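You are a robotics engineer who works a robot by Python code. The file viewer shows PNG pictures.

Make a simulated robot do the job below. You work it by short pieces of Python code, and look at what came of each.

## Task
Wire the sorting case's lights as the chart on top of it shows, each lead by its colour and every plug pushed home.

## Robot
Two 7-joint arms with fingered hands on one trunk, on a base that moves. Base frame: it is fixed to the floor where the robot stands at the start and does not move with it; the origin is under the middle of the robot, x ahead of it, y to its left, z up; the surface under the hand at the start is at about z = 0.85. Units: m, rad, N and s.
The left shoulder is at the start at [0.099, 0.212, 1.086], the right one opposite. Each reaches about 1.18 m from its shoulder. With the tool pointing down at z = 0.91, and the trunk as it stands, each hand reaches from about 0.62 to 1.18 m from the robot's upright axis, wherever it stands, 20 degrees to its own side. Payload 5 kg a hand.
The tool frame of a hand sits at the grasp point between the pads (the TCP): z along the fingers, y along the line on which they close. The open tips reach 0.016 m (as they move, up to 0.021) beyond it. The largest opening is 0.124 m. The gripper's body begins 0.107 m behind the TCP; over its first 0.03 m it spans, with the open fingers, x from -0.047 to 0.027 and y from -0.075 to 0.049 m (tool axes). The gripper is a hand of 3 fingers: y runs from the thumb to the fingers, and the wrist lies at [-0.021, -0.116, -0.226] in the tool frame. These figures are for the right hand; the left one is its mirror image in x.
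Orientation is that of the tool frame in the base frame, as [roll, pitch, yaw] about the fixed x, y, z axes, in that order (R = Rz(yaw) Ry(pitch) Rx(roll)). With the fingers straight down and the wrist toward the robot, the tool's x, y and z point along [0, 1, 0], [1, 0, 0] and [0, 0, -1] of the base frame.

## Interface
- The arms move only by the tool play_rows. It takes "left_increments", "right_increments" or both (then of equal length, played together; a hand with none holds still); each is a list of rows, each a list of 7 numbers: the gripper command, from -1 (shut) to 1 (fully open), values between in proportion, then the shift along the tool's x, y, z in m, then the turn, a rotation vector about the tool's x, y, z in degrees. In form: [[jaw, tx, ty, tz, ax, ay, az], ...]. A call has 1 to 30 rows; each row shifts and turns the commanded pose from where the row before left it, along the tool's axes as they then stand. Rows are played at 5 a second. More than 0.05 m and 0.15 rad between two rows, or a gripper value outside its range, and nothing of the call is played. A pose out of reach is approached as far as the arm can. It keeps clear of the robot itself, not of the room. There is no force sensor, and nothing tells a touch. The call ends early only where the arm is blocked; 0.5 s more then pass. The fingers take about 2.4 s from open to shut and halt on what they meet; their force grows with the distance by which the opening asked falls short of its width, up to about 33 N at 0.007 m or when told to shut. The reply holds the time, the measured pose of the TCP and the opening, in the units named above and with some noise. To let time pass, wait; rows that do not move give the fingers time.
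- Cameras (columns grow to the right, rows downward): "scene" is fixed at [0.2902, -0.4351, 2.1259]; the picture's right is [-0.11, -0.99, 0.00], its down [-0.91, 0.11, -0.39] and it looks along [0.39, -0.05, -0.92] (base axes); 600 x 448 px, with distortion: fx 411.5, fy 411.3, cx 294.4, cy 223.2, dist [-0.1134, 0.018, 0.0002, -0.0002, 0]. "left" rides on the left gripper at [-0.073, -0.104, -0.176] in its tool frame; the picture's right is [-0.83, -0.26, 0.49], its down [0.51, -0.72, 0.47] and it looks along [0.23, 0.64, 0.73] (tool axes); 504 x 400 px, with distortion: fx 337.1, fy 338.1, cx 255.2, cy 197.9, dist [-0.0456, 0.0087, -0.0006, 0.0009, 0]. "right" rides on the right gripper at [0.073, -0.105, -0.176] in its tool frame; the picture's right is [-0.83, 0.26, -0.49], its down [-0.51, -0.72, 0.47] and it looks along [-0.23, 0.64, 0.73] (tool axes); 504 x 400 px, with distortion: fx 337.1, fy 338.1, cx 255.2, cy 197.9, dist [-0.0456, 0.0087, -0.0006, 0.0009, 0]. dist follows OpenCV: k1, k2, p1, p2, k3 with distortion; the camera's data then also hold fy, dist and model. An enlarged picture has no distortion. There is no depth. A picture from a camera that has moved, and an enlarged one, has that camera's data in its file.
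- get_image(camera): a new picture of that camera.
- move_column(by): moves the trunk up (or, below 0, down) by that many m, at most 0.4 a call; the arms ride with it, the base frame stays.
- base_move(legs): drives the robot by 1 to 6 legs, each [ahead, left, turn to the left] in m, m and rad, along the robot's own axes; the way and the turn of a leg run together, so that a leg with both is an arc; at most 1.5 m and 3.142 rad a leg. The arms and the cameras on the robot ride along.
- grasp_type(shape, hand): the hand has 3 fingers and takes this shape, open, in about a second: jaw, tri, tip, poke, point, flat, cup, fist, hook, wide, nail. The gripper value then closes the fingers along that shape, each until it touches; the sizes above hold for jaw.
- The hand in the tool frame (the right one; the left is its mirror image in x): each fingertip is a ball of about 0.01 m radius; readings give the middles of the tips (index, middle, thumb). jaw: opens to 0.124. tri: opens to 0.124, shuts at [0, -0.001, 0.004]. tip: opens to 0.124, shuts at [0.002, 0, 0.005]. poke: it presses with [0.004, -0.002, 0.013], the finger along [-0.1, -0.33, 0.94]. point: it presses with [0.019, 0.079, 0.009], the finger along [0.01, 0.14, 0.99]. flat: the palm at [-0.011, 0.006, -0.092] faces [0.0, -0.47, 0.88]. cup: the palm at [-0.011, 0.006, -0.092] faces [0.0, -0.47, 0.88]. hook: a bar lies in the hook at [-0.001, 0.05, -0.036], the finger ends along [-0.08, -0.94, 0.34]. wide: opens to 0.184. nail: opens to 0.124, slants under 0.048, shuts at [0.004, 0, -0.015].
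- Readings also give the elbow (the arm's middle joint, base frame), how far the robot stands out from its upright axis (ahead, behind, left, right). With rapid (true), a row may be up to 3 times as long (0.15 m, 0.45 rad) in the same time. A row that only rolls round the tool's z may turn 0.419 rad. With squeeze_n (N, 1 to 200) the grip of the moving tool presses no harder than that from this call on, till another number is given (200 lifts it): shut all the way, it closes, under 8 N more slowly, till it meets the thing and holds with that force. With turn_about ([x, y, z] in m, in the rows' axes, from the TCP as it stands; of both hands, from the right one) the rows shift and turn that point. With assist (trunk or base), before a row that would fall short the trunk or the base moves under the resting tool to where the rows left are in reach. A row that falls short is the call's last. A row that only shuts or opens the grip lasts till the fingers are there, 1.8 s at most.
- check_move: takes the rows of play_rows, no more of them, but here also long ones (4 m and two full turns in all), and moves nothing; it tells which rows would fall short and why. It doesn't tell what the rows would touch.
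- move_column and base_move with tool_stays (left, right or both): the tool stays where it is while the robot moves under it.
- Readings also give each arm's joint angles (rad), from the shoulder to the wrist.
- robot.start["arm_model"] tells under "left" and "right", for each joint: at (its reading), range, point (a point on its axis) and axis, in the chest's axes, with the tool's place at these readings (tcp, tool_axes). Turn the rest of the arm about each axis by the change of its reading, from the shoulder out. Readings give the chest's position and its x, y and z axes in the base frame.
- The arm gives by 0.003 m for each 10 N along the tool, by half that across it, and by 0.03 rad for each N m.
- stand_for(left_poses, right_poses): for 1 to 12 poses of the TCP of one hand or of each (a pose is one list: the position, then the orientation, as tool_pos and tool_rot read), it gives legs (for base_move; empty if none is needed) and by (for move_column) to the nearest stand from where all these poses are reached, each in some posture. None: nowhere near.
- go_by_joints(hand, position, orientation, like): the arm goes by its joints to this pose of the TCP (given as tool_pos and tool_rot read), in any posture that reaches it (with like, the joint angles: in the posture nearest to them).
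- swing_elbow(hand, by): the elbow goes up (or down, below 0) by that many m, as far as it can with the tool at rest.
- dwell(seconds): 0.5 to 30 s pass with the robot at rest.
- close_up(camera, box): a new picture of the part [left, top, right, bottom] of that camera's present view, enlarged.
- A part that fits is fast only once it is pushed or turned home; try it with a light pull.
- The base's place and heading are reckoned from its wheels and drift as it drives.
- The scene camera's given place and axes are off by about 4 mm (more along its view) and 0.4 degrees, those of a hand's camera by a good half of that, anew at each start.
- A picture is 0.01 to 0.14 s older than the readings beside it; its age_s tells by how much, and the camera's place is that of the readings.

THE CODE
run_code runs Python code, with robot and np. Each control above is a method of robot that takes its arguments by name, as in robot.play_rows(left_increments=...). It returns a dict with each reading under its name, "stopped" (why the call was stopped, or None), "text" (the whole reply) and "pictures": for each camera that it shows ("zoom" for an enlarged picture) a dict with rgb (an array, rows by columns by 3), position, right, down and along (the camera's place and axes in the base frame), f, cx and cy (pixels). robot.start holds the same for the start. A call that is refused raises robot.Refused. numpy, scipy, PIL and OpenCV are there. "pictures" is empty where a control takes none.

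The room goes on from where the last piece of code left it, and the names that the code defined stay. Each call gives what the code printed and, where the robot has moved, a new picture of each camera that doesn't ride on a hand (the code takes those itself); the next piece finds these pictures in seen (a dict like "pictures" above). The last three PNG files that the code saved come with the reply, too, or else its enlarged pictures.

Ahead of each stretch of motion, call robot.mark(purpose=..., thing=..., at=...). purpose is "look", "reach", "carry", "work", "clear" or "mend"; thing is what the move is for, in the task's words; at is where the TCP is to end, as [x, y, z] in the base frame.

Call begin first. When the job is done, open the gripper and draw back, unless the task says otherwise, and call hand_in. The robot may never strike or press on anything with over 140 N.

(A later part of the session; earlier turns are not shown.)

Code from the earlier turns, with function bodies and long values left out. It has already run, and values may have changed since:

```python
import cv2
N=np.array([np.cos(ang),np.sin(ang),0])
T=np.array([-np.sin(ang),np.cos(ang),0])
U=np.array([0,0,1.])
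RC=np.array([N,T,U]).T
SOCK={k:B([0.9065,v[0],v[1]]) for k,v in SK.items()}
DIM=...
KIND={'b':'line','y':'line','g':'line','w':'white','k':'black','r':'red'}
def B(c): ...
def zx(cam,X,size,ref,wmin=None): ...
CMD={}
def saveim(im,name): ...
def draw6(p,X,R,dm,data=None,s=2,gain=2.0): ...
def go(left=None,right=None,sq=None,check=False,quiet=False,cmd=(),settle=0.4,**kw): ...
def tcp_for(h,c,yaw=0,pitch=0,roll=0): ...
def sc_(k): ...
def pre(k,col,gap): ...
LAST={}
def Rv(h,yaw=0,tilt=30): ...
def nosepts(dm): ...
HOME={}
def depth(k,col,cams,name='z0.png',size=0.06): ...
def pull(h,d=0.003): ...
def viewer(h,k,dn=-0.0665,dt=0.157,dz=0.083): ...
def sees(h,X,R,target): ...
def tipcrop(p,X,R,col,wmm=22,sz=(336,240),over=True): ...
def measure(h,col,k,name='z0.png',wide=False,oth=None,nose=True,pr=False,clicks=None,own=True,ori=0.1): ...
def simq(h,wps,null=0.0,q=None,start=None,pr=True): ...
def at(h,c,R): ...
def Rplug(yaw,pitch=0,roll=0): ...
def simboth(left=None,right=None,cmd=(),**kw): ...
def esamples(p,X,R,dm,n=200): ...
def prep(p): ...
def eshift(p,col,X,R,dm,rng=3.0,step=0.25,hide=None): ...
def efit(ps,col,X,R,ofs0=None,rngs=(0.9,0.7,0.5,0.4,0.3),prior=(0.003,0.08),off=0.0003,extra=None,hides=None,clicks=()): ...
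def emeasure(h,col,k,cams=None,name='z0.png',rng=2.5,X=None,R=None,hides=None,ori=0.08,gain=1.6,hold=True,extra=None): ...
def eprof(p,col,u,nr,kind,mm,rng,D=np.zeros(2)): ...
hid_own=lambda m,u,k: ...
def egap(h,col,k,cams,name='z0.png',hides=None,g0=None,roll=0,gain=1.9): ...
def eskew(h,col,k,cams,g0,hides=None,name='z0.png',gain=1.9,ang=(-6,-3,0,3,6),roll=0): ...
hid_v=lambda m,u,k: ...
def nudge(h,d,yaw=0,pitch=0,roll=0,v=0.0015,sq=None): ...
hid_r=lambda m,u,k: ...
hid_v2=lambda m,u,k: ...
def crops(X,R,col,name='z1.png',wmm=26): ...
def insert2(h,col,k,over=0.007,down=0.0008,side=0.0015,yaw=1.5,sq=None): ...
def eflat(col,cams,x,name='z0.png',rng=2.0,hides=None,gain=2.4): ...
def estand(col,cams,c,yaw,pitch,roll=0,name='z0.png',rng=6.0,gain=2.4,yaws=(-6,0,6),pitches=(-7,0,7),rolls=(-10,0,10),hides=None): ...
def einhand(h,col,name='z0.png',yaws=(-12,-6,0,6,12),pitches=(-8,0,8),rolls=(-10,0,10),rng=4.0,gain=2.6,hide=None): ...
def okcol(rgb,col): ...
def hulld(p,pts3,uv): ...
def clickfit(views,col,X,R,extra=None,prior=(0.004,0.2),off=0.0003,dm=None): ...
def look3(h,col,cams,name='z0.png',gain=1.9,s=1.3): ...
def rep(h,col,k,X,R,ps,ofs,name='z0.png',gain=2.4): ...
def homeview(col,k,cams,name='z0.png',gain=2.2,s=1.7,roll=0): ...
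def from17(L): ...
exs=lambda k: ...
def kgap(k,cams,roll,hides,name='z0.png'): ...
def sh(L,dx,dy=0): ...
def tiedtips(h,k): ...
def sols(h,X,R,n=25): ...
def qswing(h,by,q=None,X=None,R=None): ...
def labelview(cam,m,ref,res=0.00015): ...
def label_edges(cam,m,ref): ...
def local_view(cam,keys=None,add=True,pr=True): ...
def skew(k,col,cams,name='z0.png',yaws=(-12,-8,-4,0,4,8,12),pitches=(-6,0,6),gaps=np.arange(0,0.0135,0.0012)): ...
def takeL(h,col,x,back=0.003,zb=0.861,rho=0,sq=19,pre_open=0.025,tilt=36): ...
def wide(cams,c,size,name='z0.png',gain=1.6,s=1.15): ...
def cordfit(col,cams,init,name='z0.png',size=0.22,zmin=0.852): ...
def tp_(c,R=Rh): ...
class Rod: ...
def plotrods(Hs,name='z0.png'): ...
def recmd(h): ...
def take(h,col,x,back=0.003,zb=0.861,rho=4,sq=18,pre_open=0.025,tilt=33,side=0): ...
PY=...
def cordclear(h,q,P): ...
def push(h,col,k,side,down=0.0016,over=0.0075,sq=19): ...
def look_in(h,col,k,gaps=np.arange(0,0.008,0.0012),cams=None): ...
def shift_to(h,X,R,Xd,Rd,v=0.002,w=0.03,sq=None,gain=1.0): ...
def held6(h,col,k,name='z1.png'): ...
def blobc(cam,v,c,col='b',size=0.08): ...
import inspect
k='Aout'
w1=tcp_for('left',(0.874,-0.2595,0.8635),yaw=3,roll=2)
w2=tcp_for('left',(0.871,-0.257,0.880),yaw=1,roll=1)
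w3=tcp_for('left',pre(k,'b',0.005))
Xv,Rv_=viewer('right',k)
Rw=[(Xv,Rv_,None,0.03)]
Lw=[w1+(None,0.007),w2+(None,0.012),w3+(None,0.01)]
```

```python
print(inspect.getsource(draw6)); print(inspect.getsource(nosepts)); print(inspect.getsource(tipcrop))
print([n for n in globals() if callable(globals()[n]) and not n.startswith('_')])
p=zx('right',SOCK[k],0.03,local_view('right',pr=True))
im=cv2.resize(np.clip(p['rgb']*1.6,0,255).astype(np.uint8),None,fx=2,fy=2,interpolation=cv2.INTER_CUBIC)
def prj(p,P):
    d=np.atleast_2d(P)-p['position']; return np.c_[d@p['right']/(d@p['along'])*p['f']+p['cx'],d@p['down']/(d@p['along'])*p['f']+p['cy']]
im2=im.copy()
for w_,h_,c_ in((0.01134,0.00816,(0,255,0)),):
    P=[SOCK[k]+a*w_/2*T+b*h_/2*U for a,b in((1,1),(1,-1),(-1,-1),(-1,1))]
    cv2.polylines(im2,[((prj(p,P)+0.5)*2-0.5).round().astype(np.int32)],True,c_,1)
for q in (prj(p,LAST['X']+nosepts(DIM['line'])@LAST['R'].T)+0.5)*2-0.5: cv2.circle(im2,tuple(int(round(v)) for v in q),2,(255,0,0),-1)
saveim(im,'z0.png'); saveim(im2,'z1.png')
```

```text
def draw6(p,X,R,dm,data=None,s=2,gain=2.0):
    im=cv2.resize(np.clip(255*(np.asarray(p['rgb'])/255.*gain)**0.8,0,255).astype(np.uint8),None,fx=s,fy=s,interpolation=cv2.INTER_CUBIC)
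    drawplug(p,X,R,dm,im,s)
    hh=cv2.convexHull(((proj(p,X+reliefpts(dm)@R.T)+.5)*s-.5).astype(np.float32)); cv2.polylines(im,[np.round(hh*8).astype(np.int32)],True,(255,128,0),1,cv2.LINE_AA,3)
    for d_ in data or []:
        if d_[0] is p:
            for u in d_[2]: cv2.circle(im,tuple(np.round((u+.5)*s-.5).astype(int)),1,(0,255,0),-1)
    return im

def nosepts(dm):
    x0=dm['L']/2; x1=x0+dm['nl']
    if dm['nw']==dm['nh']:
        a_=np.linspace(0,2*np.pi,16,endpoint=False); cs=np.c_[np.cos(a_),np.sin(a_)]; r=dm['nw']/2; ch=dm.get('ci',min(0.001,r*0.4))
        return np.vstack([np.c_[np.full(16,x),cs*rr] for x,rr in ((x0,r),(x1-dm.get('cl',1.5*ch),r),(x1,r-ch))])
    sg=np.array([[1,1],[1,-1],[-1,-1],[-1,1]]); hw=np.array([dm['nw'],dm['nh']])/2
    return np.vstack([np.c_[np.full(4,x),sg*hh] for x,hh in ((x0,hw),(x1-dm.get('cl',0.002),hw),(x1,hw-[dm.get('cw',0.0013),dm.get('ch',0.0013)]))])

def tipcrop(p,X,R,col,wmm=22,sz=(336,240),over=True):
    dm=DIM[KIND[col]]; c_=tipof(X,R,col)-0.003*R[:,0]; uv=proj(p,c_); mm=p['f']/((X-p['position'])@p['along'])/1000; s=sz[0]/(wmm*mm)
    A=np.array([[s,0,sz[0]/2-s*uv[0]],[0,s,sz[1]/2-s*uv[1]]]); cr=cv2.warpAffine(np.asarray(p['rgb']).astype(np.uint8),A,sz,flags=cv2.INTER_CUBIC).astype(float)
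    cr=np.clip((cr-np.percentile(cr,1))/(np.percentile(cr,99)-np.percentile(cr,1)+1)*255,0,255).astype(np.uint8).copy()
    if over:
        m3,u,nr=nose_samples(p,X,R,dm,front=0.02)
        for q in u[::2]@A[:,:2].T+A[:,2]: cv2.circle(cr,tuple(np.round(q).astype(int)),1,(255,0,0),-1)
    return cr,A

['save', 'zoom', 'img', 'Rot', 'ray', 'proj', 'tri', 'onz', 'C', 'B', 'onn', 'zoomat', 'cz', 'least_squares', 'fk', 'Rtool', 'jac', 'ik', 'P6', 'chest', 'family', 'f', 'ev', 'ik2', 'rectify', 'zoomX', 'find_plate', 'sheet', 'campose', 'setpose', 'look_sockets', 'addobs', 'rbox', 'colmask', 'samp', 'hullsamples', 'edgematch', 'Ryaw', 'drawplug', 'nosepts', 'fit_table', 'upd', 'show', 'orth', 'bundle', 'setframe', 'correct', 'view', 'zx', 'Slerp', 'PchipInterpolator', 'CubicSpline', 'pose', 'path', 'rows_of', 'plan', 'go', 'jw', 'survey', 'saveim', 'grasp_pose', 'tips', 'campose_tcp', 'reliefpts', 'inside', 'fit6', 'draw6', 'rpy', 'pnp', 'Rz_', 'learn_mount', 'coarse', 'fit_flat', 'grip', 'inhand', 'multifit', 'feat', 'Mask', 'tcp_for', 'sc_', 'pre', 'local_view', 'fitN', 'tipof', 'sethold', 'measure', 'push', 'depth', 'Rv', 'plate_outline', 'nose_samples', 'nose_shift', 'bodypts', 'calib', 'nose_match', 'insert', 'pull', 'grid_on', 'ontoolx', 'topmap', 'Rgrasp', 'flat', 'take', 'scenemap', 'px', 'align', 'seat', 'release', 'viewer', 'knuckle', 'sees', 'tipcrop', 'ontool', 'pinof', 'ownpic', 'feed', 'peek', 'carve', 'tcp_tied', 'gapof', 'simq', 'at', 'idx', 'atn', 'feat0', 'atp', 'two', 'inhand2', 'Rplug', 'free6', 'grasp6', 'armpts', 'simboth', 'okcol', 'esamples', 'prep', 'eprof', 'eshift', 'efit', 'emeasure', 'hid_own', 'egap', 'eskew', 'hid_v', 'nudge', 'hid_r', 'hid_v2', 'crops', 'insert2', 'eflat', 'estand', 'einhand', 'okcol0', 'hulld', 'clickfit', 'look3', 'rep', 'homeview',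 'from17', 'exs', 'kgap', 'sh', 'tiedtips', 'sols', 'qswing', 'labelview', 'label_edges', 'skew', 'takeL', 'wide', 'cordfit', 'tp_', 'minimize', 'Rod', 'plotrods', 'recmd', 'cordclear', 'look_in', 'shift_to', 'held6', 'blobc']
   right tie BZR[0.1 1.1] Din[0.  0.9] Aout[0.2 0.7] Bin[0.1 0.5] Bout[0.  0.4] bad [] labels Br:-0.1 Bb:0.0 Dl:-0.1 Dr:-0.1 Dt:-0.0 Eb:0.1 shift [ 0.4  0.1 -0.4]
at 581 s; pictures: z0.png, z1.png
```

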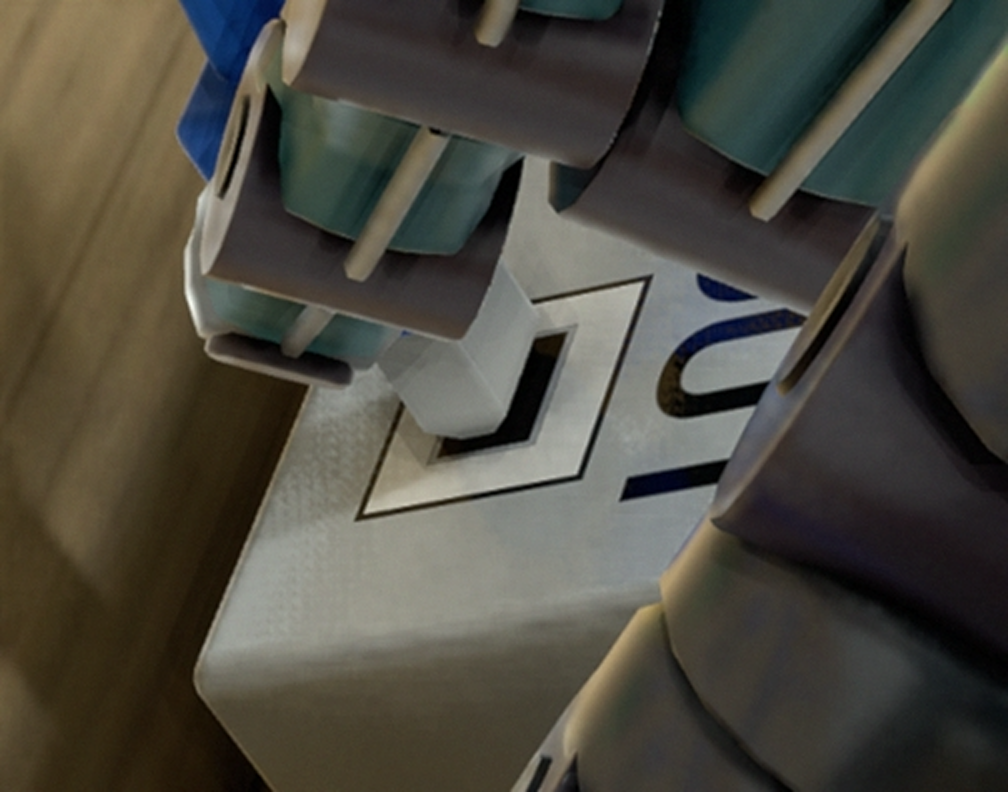

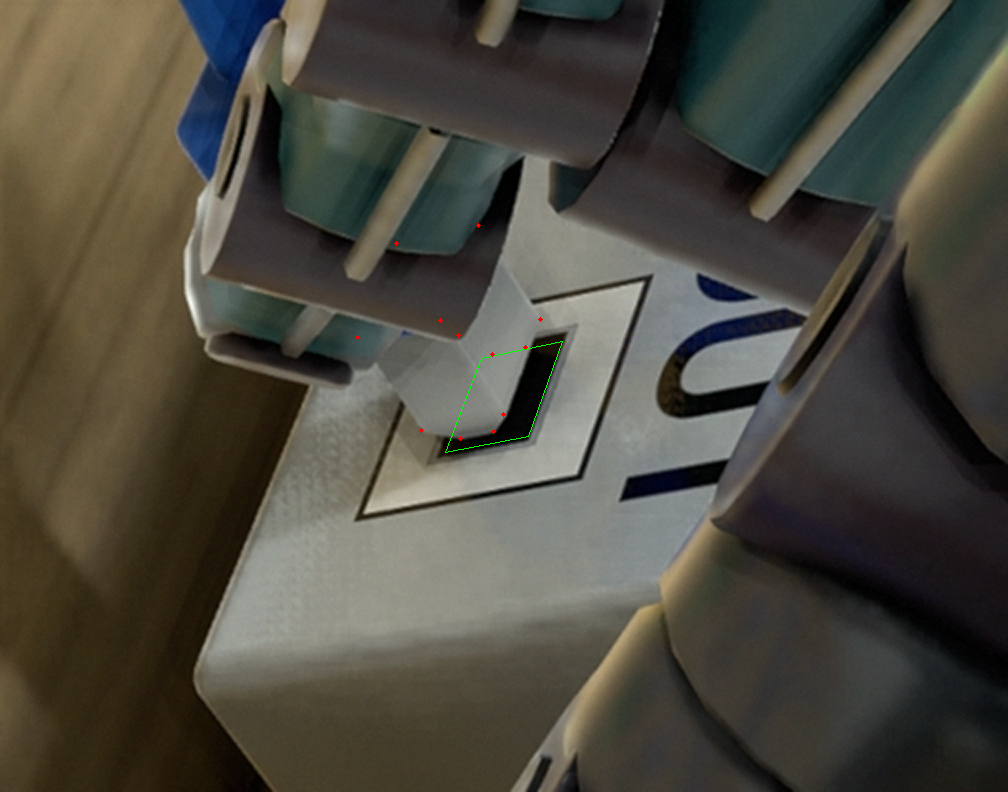

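```python
Xc,Rc=CMD['left']
go(left=[(Xc+RC@[0.0003,0.0005,0.0004],Rc,None,0.002),(Xc+RC@[0.004,0.0006,0.0004],Rc,None,0.002),(Xc+RC@[0.0085,0.0006,0.0002],Rc,None,0.0025)],cmd=('left',),ease=False,sq=19)
X,R=look_in('left','b',k,gaps=np.arange(0.002,0.0145,0.0012))
```

```text
l 5 rows; err mm [-5.9  2.2 -1.6] deg [ 0.56  0.6  -0.21] open 0.0103 q [ 1.83  0.46 -2.13  1.54  0.31 -0.34  0.71] elb [0.65 0.24 1.32]
[(np.float64(0.78), np.float64(12.8), -4, 3), (np.float64(0.73), np.float64(11.6), -4, 3), (np.float64(0.69), np.float64(10.4), -4, 3), (np.float64(0.62), np.float64(9.2), -4, 3)]
Aout front-sock [-12.21   0.13   0.53] tip-sock [ 0.8 -1.5 -0.2] [-0.7  3.  -7.1] [78, 36] 94 [ 0. -0.  0. -0.]
tips in plug [[-2.8, -15.9, 4.8], [-4.1, 16.0, 5.3]]
at 582 s; pictures: scene, z0.png
```

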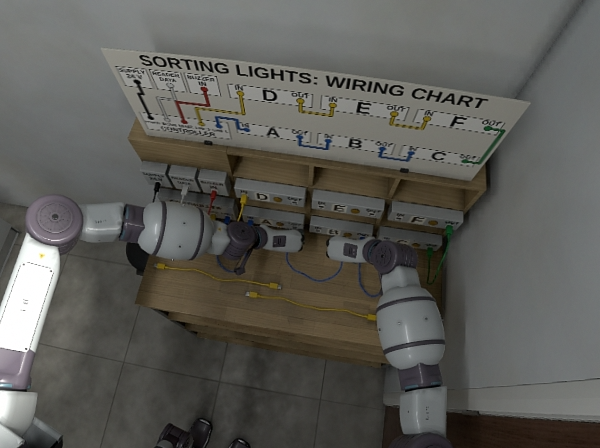

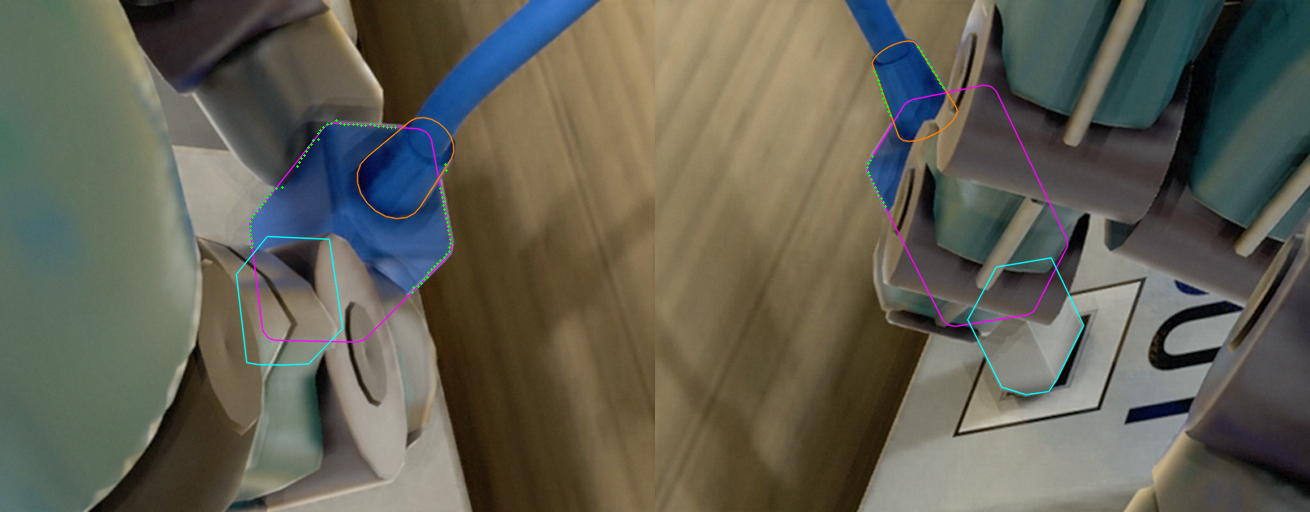

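```python
p=zx('right',SOCK[k],0.022,local_view('right',pr=True))
im=cv2.resize(np.clip(p['rgb']*1.7,0,255).astype(np.uint8),None,fx=2,fy=2,interpolation=cv2.INTER_CUBIC)
im2=im.copy()
P=[SOCK[k]+a*0.01134/2*T+b*0.00816/2*U for a,b in((1,1),(1,-1),(-1,-1),(-1,1))]
cv2.polylines(im2,[((prj(p,P)+0.5)*2-0.5).round().astype(np.int32)],True,(0,255,0),1)
for q in (prj(p,X+nosepts(DIM['line'])@R.T)+0.5)*2-0.5: cv2.circle(im2,tuple(int(round(v)) for v in q),2,(255,0,0),-1)
saveim(im,'z0.png'); saveim(im2,'z1.png')
wide(['scene'],sc_(k),0.06,'z2.png',s=1.6)
```

```text
right tie BZR[0.2 1. ] Din[0.1 0.8] Aout[0.2 0.5] Bin[0.2 0.4] Bout[0.1 0.2] bad [] labels Br:-0.1 Bb:0.0 Dl:-0.1 Dr:-0.0 Dt:-0.0 Eb:0.1 shift [ 0.4  0.1 -0.3]
at 582 s; pictures: z0.png, z1.png, z2.png
```

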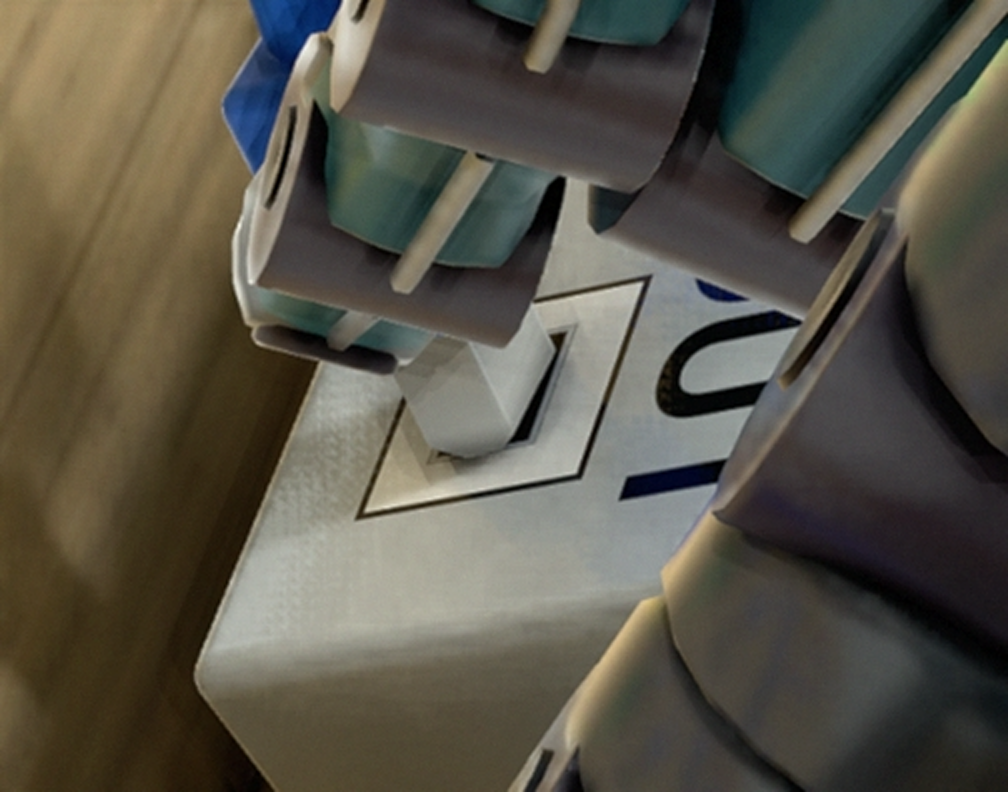

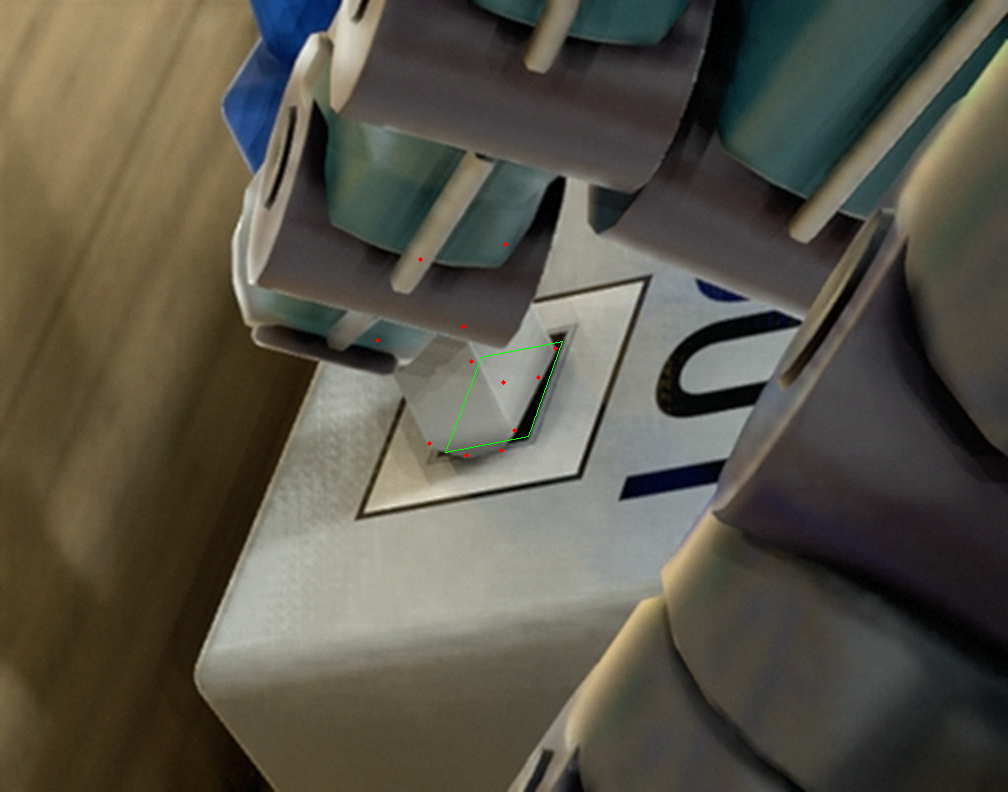

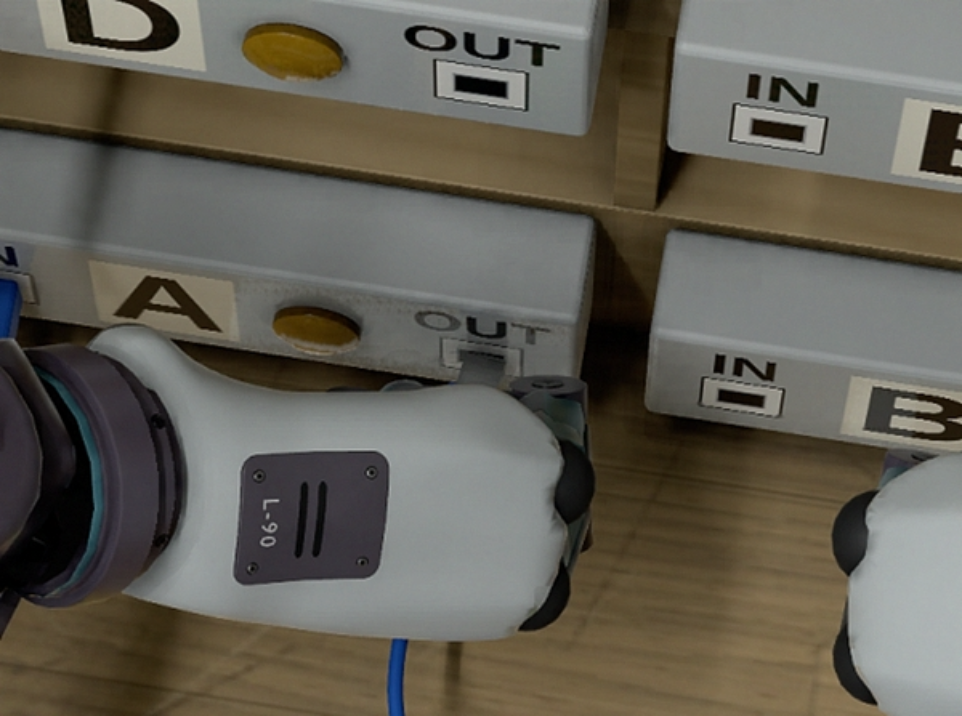

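```python
robot.mark(purpose='mend',thing='blue plug into A OUT, nose off the rim',at=(CMD['left'][0]-0.006*N).tolist())
nudge('left',[-0.0065,0.0008,0],v=0.004)
X,R=held6('left','b',k)
def nosepic(k,X,R,col='b',cam='right',name='z0.png',gain=1.7):
    p=zx(cam,SOCK[k],0.022,local_view(cam,pr=False)); dm=DIM[KIND[col]]
    im=cv2.resize(np.clip(p['rgb']*gain,0,255).astype(np.uint8),None,fx=3,fy=3,interpolation=cv2.INTER_CUBIC); im2=im.copy(); f=lambda P:(prj(p,P)+0.5)*3-0.5
    P=[SOCK[k]+a*dm['nw']/2*T+b*dm['nh']/2*U for a,b in((1,1),(1,-1),(-1,-1),(-1,1))]
    cv2.polylines(im2,[f(P).round().astype(np.int32)],True,(0,255,0),1)
    for q in f(X+nosepts(dm)@R.T): cv2.circle(im2,tuple(int(round(v)) for v in q),2,(255,0,0),-1)
    c=f(SOCK[k])[0].astype(int); sl=np.s_[max(c[1]-260,0):c[1]+200,max(c[0]-260,0):c[0]+260]
    saveim(np.hstack([im[sl],im2[sl]]),name); print('px/mm n,t,z',[((f(SOCK[k]+0.001*a)-f(SOCK[k]))[0]).round(1).tolist() for a in(N,T,U)])
nosepic(k,X,R)
```

```text
l 2 rows; err mm [-1.3  1.7 -3. ] deg [ 0.62  0.39 -0.02] open 0.0082 q [ 1.83  0.46 -2.12  1.55  0.3  -0.35  0.71] elb [0.65 0.24 1.32]
b plug [ 0.8794 -0.2531  0.8959] [ 1.9  0.6 -4.6] nose over table mm 41.4 {'n': [85, 36], 'inl': 102, 'off': array([ 0. ,  0.1, -0. ,  0.1])}
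tip-sock [-1.2 -0.3 -0.2] tips in plug [[-3.8, -15.1, 5.4], [-1.9, 15.6, 6.7]]
px/mm n,t,z [[8.3, 12.3], [4.6, -12.5], [15.1, -3.0]]
at 583 s; pictures: scene, z1.png, z0.png
```

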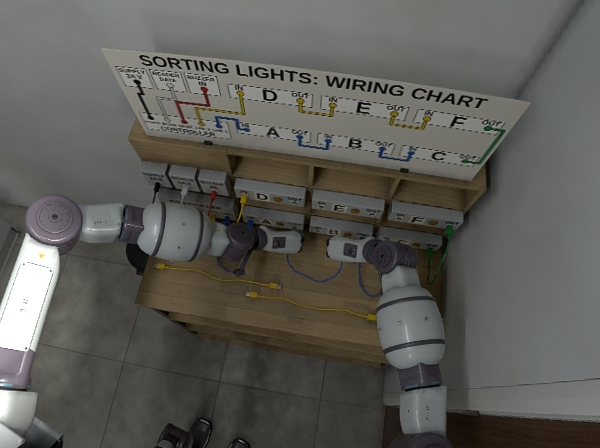

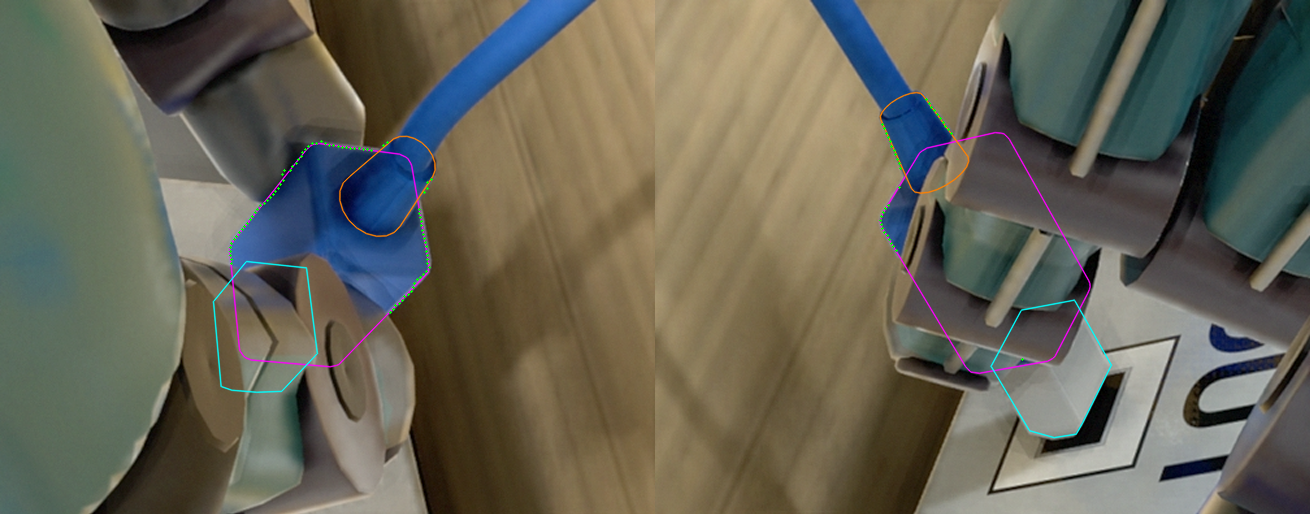

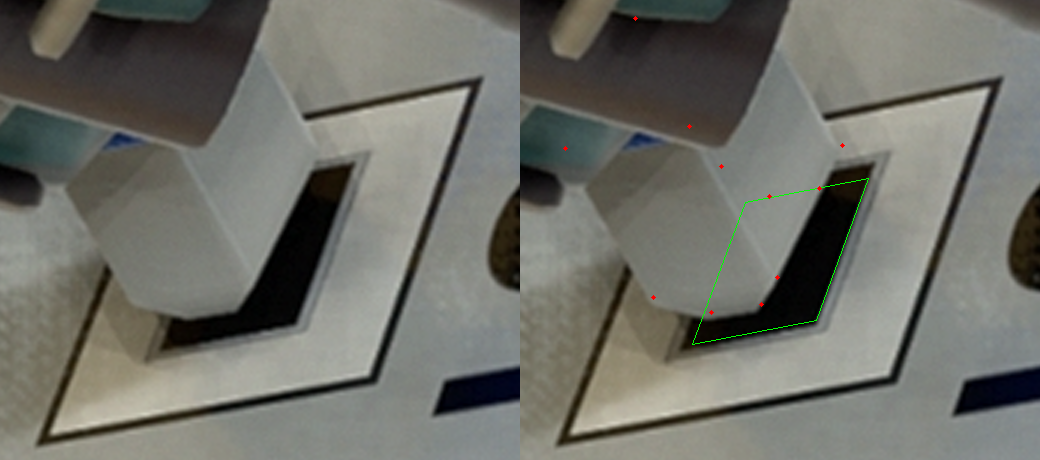

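```python
robot.mark(purpose='work',thing='blue plug into A OUT',at=(CMD['left'][0]+0.015*N).tolist())
nudge('left',[0.0005,-0.0007,0.0002],yaw=4.6,roll=-1.5,v=0.002)
X,R=held6('left','b',k)
nosepic(k,X,R)
```

```text
l 3 rows; err mm [-1.1  1.8 -3.2] deg [ 0.85  0.48 -0.13] open 0.0092 q [ 1.79  0.47 -2.07  1.56  0.28 -0.44  0.74] elb [0.65 0.24 1.31]
b plug [ 0.88   -0.2538  0.8955] [ 0.6  0.7 -0.2] nose over table mm 41.0 {'n': [86, 43], 'inl': 113, 'off': array([ 0.2, -0. ,  0.1,  0.2])}
tip-sock [-0.5  0.9 -0.8] tips in plug [[-3.3, -15.2, 4.5], [-3.6, 16.0, 4.9]]
px/mm n,t,z [[8.3, 12.4], [4.6, -12.5], [15.1, -3.0]]
at 584 s; pictures: scene, z1.png, z0.png
```

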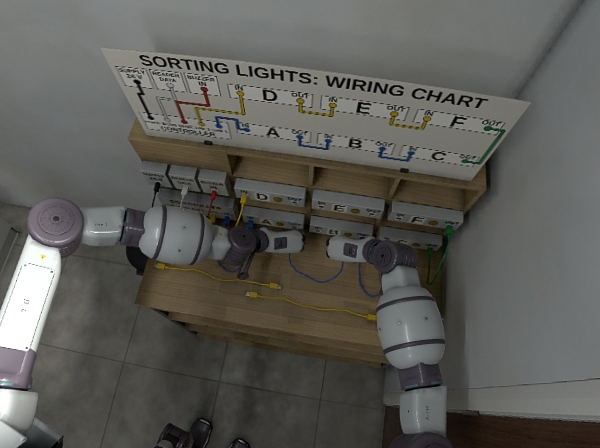

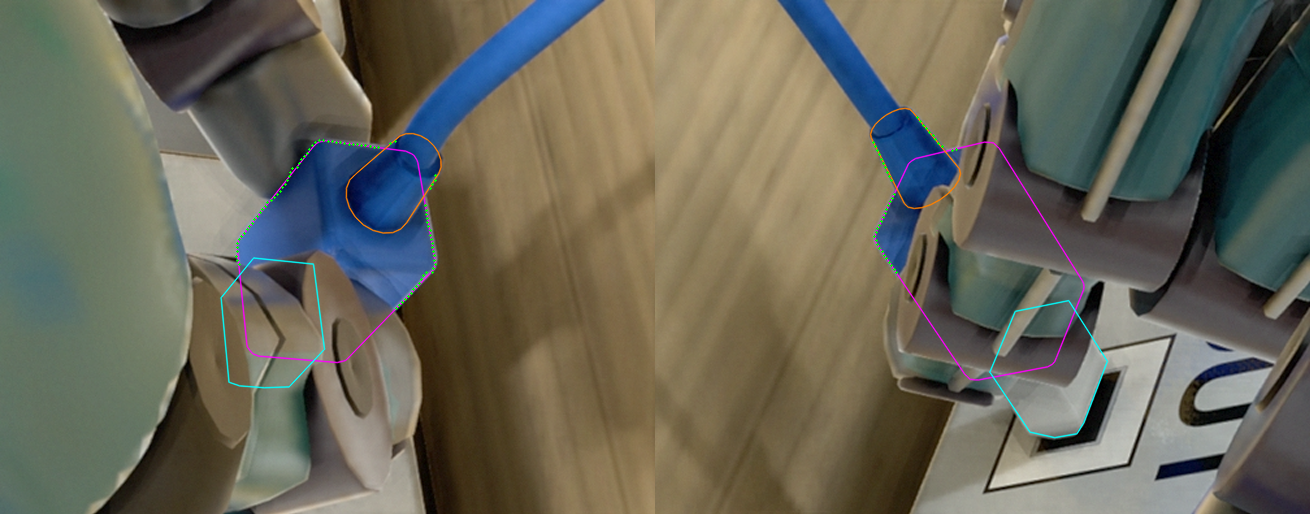

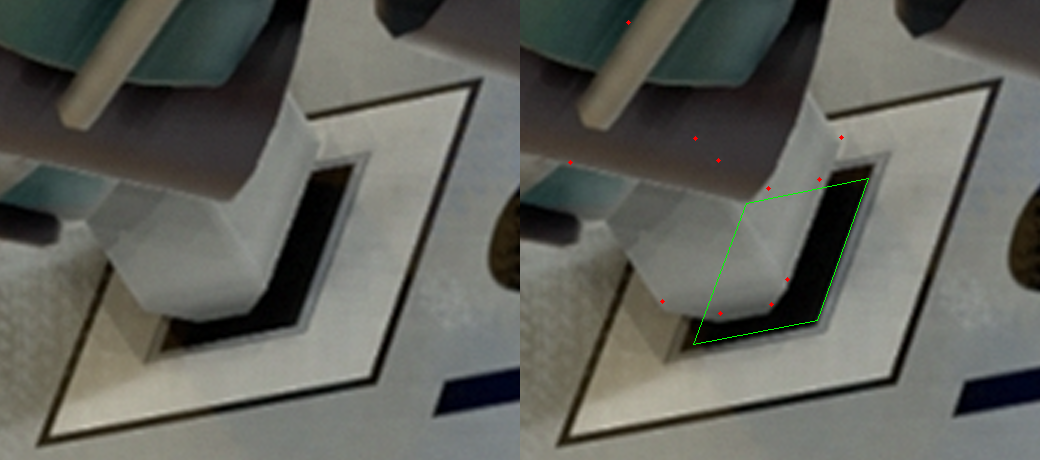

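```python
nudge('left',[0.0035,0.0002,0.0004],v=0.002)
X,R=held6('left','b',k)
nosepic(k,X,R)
```

```text
l 2 rows; err mm [-0.7  0.9 -3.4] deg [ 0.78  0.47 -0.31] open 0.0093 q [ 1.79  0.47 -2.07  1.55  0.29 -0.44  0.74] elb [0.65 0.24 1.31]
b plug [ 0.8835 -0.2544  0.8966] [-0.   1.8  0.2] nose over table mm 41.8 {'n': [86, 44], 'inl': 111, 'off': array([ 0.1, -0. ,  0.1,  0. ])}
tip-sock [ 3.   0.5 -0.1] tips in plug [[-3.0, -15.4, 3.4], [-3.0, 15.8, 4.2]]
px/mm n,t,z [[8.3, 12.3], [4.6, -12.5], [15.1, -3.0]]
at 585 s; pictures: scene, z1.png, z0.png
```

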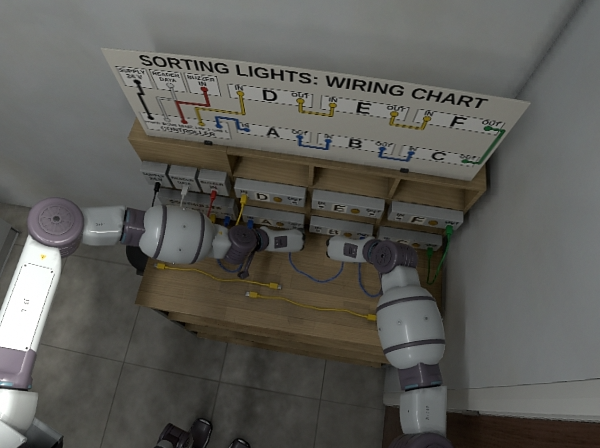

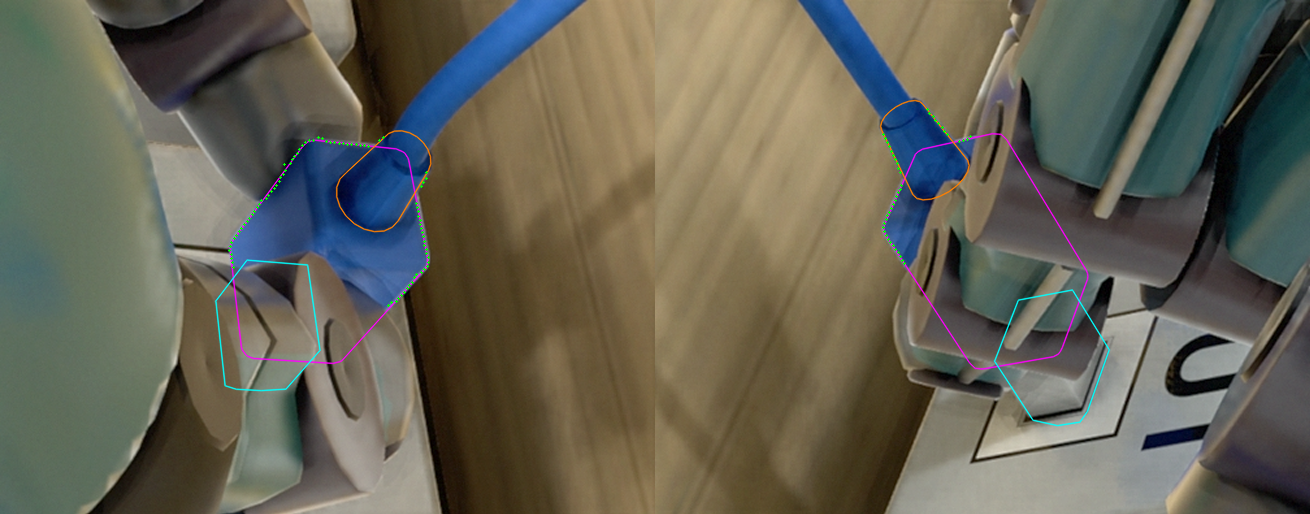

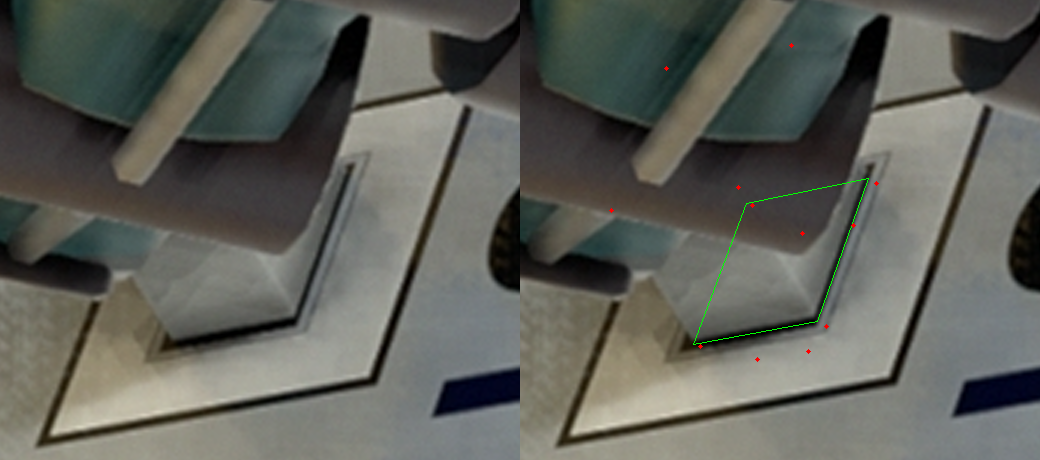

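```python
Xc,Rc=CMD['left']; HOME['left']=(Xc+0.010*N,Rc)
go(left=[(Xc+RC@[0.005,0.0,-0.0002],Rc,None,0.003),(Xc+RC@[0.0135,0.0006,-0.0009],Rc,None,0.003)],cmd=('left',),ease=False)
X,R=look_in('left','b',k,gaps=np.arange(0.0,0.0105,0.0012))
```

```text
l 5 rows; err mm [-7.8 -1.  -0.4] deg [ 0.76  0.62 -0.41] open 0.0094 q [ 1.8   0.46 -2.07  1.52  0.3  -0.41  0.73] elb [0.65 0.24 1.31]
[(np.float64(0.85), np.float64(2.4), 0, 3), (np.float64(0.85), np.float64(3.6), 0, 3), (np.float64(0.85), np.float64(6.0), 0, 3), (np.float64(0.82), np.float64(4.8), 0, 3)]
Aout front-sock [-4.09 -0.19  0.16] tip-sock [ 9.  -0.3 -0.5] [-0.5  2.9 -0.7] [80, 44] 76 [-0.1  0.1 -0.1 -0. ]
tips in plug [[-2.6, -16.3, 5.2], [-2.9, 13.9, 5.3]]
at 587 s; pictures: scene, z0.png
```

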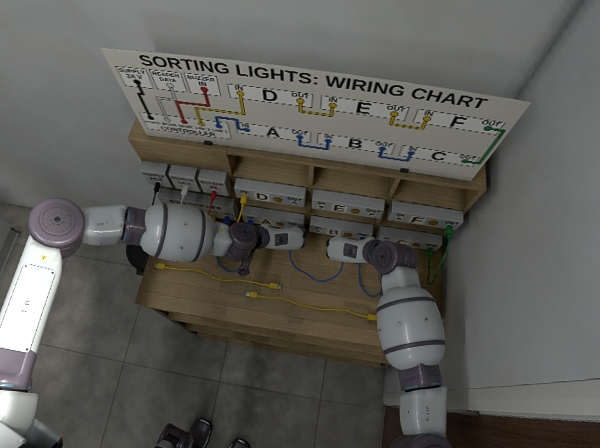

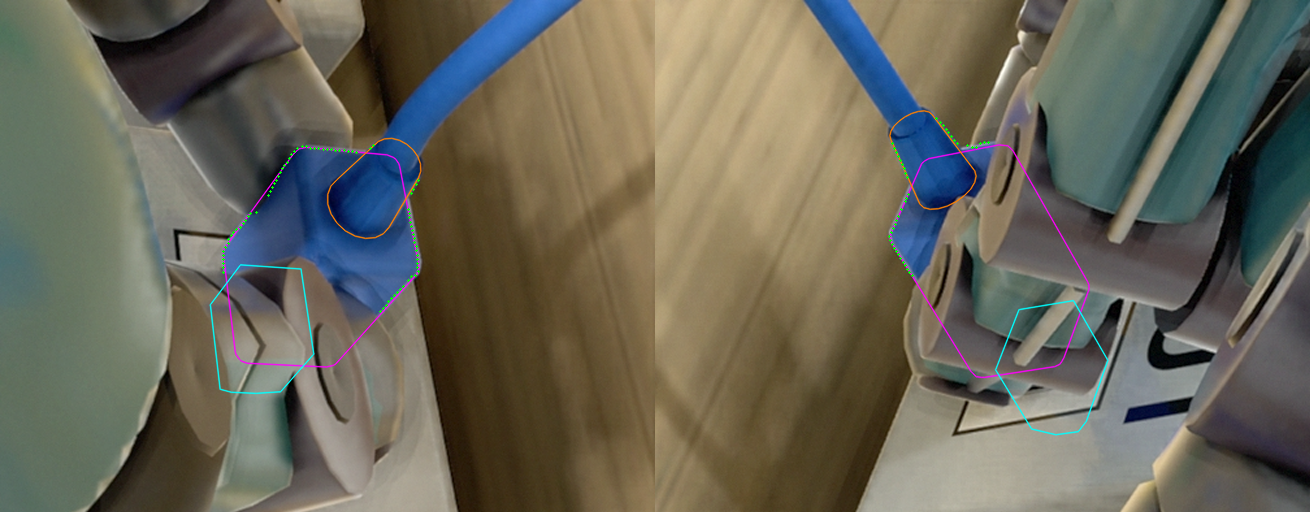

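```python
nudge('left',[0.005,0.0002,-0.0014],v=0.002)
X,R=look_in('left','b',k,gaps=np.arange(0.0,0.006,0.0008))
g=depth(k,'b',['right','left'],name='z1.png')
```

```text
l 3 rows; err mm [-7.7  0.4 -1.7] deg [ 0.71  0.64 -0.41] open 0.0094 q [ 1.79  0.46 -2.07  1.51  0.31 -0.4   0.73] elb [0.65 0.24 1.3 ]
[(np.float64(0.87), np.float64(0.0), 0, 0), (np.float64(0.85), np.float64(1.6), 0, 0), (np.float64(0.83), np.float64(0.0), 0, 3), (np.float64(0.82), np.float64(0.8), 0, 0)]
Aout front-sock [-0.2  -0.29 -0.14] tip-sock [12.9 -0.6 -0.3] [-0.5  0.5 -1.5] [70, 44] 75 [-0.2  0.1 -0.2 -0. ]
tips in plug [[-1.0, -14.7, 3.5], [-2.4, 16.3, 4.7]]
Aout gap mm -0.36 each [-0.4, -1.2] [-0.1  0.  -0.3] [49, 78] 77 [-0.1 -0.1 -0.1 -0.1]
at 587 s; pictures: scene, z0.png, z1.png
```

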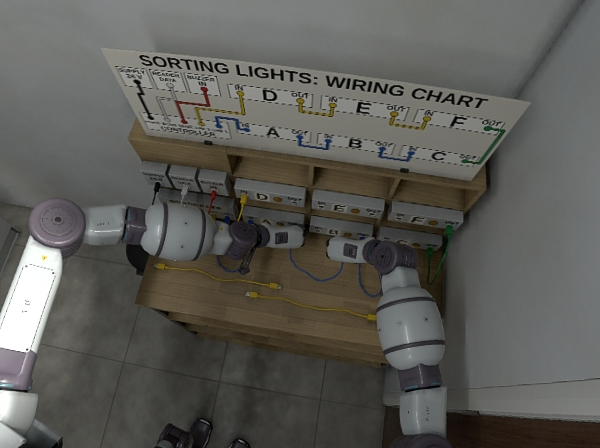

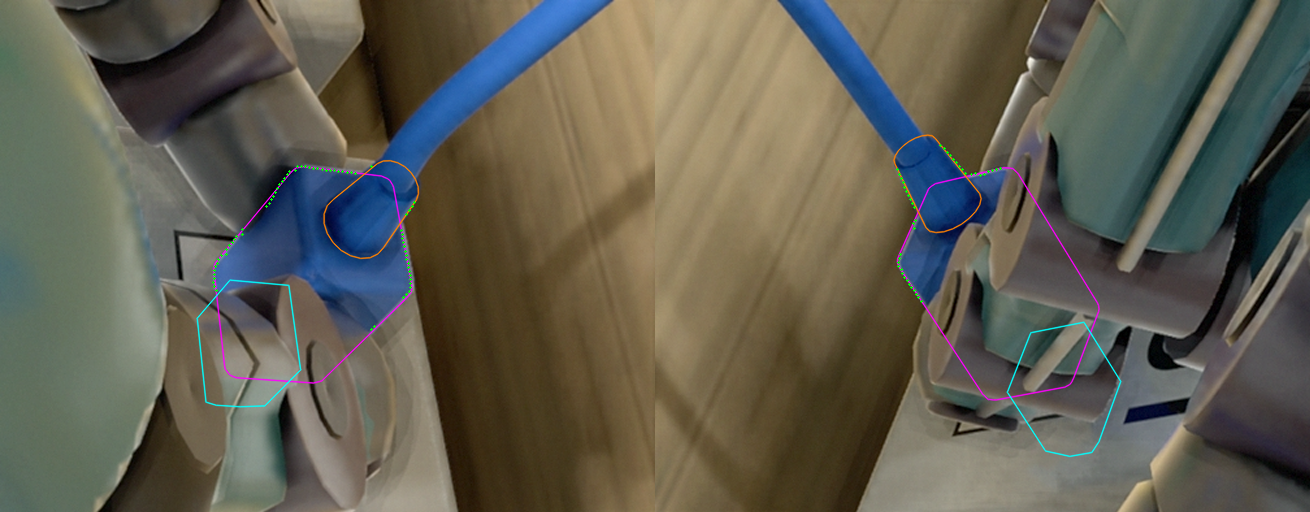

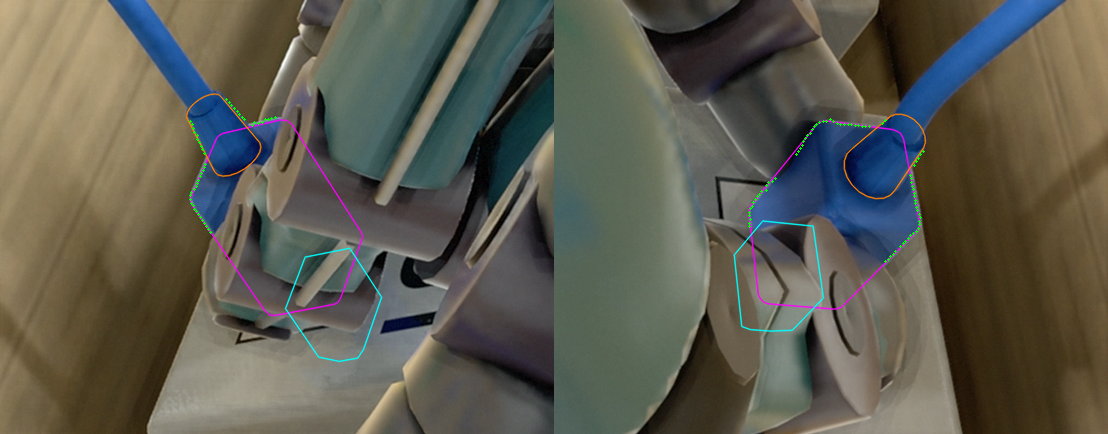

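```python
Xc,Rc=CMD['left']; HOME['left']=(Xc-0.0088*N+0.001*U,Rc)
pull('left',0.003)
g=depth(k,'b',['right','left'],name='z1.png')
print(np.array(PY).round(3))
for c,yaw,tilt in [((0.76,-0.19,0.97),5,38),((0.80,-0.19,0.96),5,38),((0.82,-0.2,0.95),0,35),((0.80,-0.2,0.95),0,35),((0.80,-0.18,0.95),10,38),((0.78,-0.18,0.96),10,38)]:
    Xv,Rv_=at('left',c,Rv('left',yaw,tilt)); q=simq('left',[(Xv,Rv_)]); print('   ',c,sees('left',Xv,Rv_,SOCK['Bin']-0.005*N),'cord',round(cordclear('left',q,np.array(PY)),3))
```

```text
l 3 rows; err mm [ 1.5  1.5 -1.2] deg [ 0.69  0.25 -0.12] open 0.0088 q [ 1.78  0.47 -2.06  1.53  0.29 -0.42  0.73] elb [0.65 0.24 1.3 ]
Aout gap mm 0.15 each [0.0, 0.0] [ 0.8 -0.8 -1.2] [42, 80] 59 [-0.2 -0.1  0.1  0.2]
[[ 0.868 -0.11   1.068]
 [ 0.867 -0.11   1.068]
 [ 0.867 -0.11   1.069]
 ...
 [ 0.87   0.015  0.896]
 [ 0.87   0.015  0.896]
 [ 0.871  0.015  0.896]]
l [ 0.757 -0.191  0.974] err 0.0000 margin 0.42 q [ 1.98  0.59 -2.15  2.    0.38 -0.75  0.69] elb [0.64 0.3  1.38] wrist [ 0.63 -0.09  1.16] cam [ 0.58 -0.1   1.07]
    (0.76, -0.19, 0.97) clear -10 mm, px 241,222, dist 0.43, az -36, el 24 cord 0.093
l [ 0.797 -0.191  0.964] err 0.0000 margin 0.40 q [ 1.98  0.57 -2.17  1.9   0.39 -0.66  0.67] elb [0.64 0.29 1.38] wrist [ 0.67 -0.09  1.15] cam [ 0.62 -0.1   1.06]
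    (0.8, -0.19, 0.96) clear -1 mm, px 245,202, dist 0.40, az -40, el 24 cord 0.064
l [ 0.817 -0.201  0.954] err 0.0000 margin 0.33 q [ 2.02  0.53 -2.24  1.8   0.47 -0.46  0.63] elb [0.64 0.28 1.4 ] wrist [ 0.71 -0.08  1.15] cam [ 0.66 -0.1   1.06]
    (0.82, -0.2, 0.95) clear -7 mm, px 239,210, dist 0.38, az -44, el 25 cord 0.056
l [ 0.797 -0.2    0.954] err 0.0000 margin 0.35 q [ 2.01  0.55 -2.22  1.85  0.44 -0.51  0.64] elb [0.64 0.28 1.39] wrist [ 0.69 -0.08  1.15] cam [ 0.64 -0.1   1.06]
    (0.8, -0.2, 0.95) clear -10 mm, px 233,222, dist 0.39, az -42, el 24 cord 0.066
l [ 0.797 -0.181  0.954] err 0.0000 margin 0.43 q [ 1.94  0.58 -2.14  1.91  0.38 -0.76  0.71] elb [0.64 0.3  1.36] wrist [ 0.66 -0.09  1.14] cam [ 0.62 -0.11  1.05]
    (0.8, -0.18, 0.95) clear 2 mm, px 238,182, dist 0.39, az -38, el 23 cord 0.064
l [ 0.777 -0.181  0.964] err 0.0000 margin 0.43 q [ 1.95  0.59 -2.13  1.96  0.38 -0.8   0.72] elb [0.64 0.3  1.37] wrist [ 0.64 -0.09  1.15] cam [ 0.6  -0.11  1.06]
    (0.78, -0.18, 0.96) clear -1 mm, px 240,192, dist 0.41, az -36, el 23 cord 0.077
at 588 s; pictures: scene, z1.png
```

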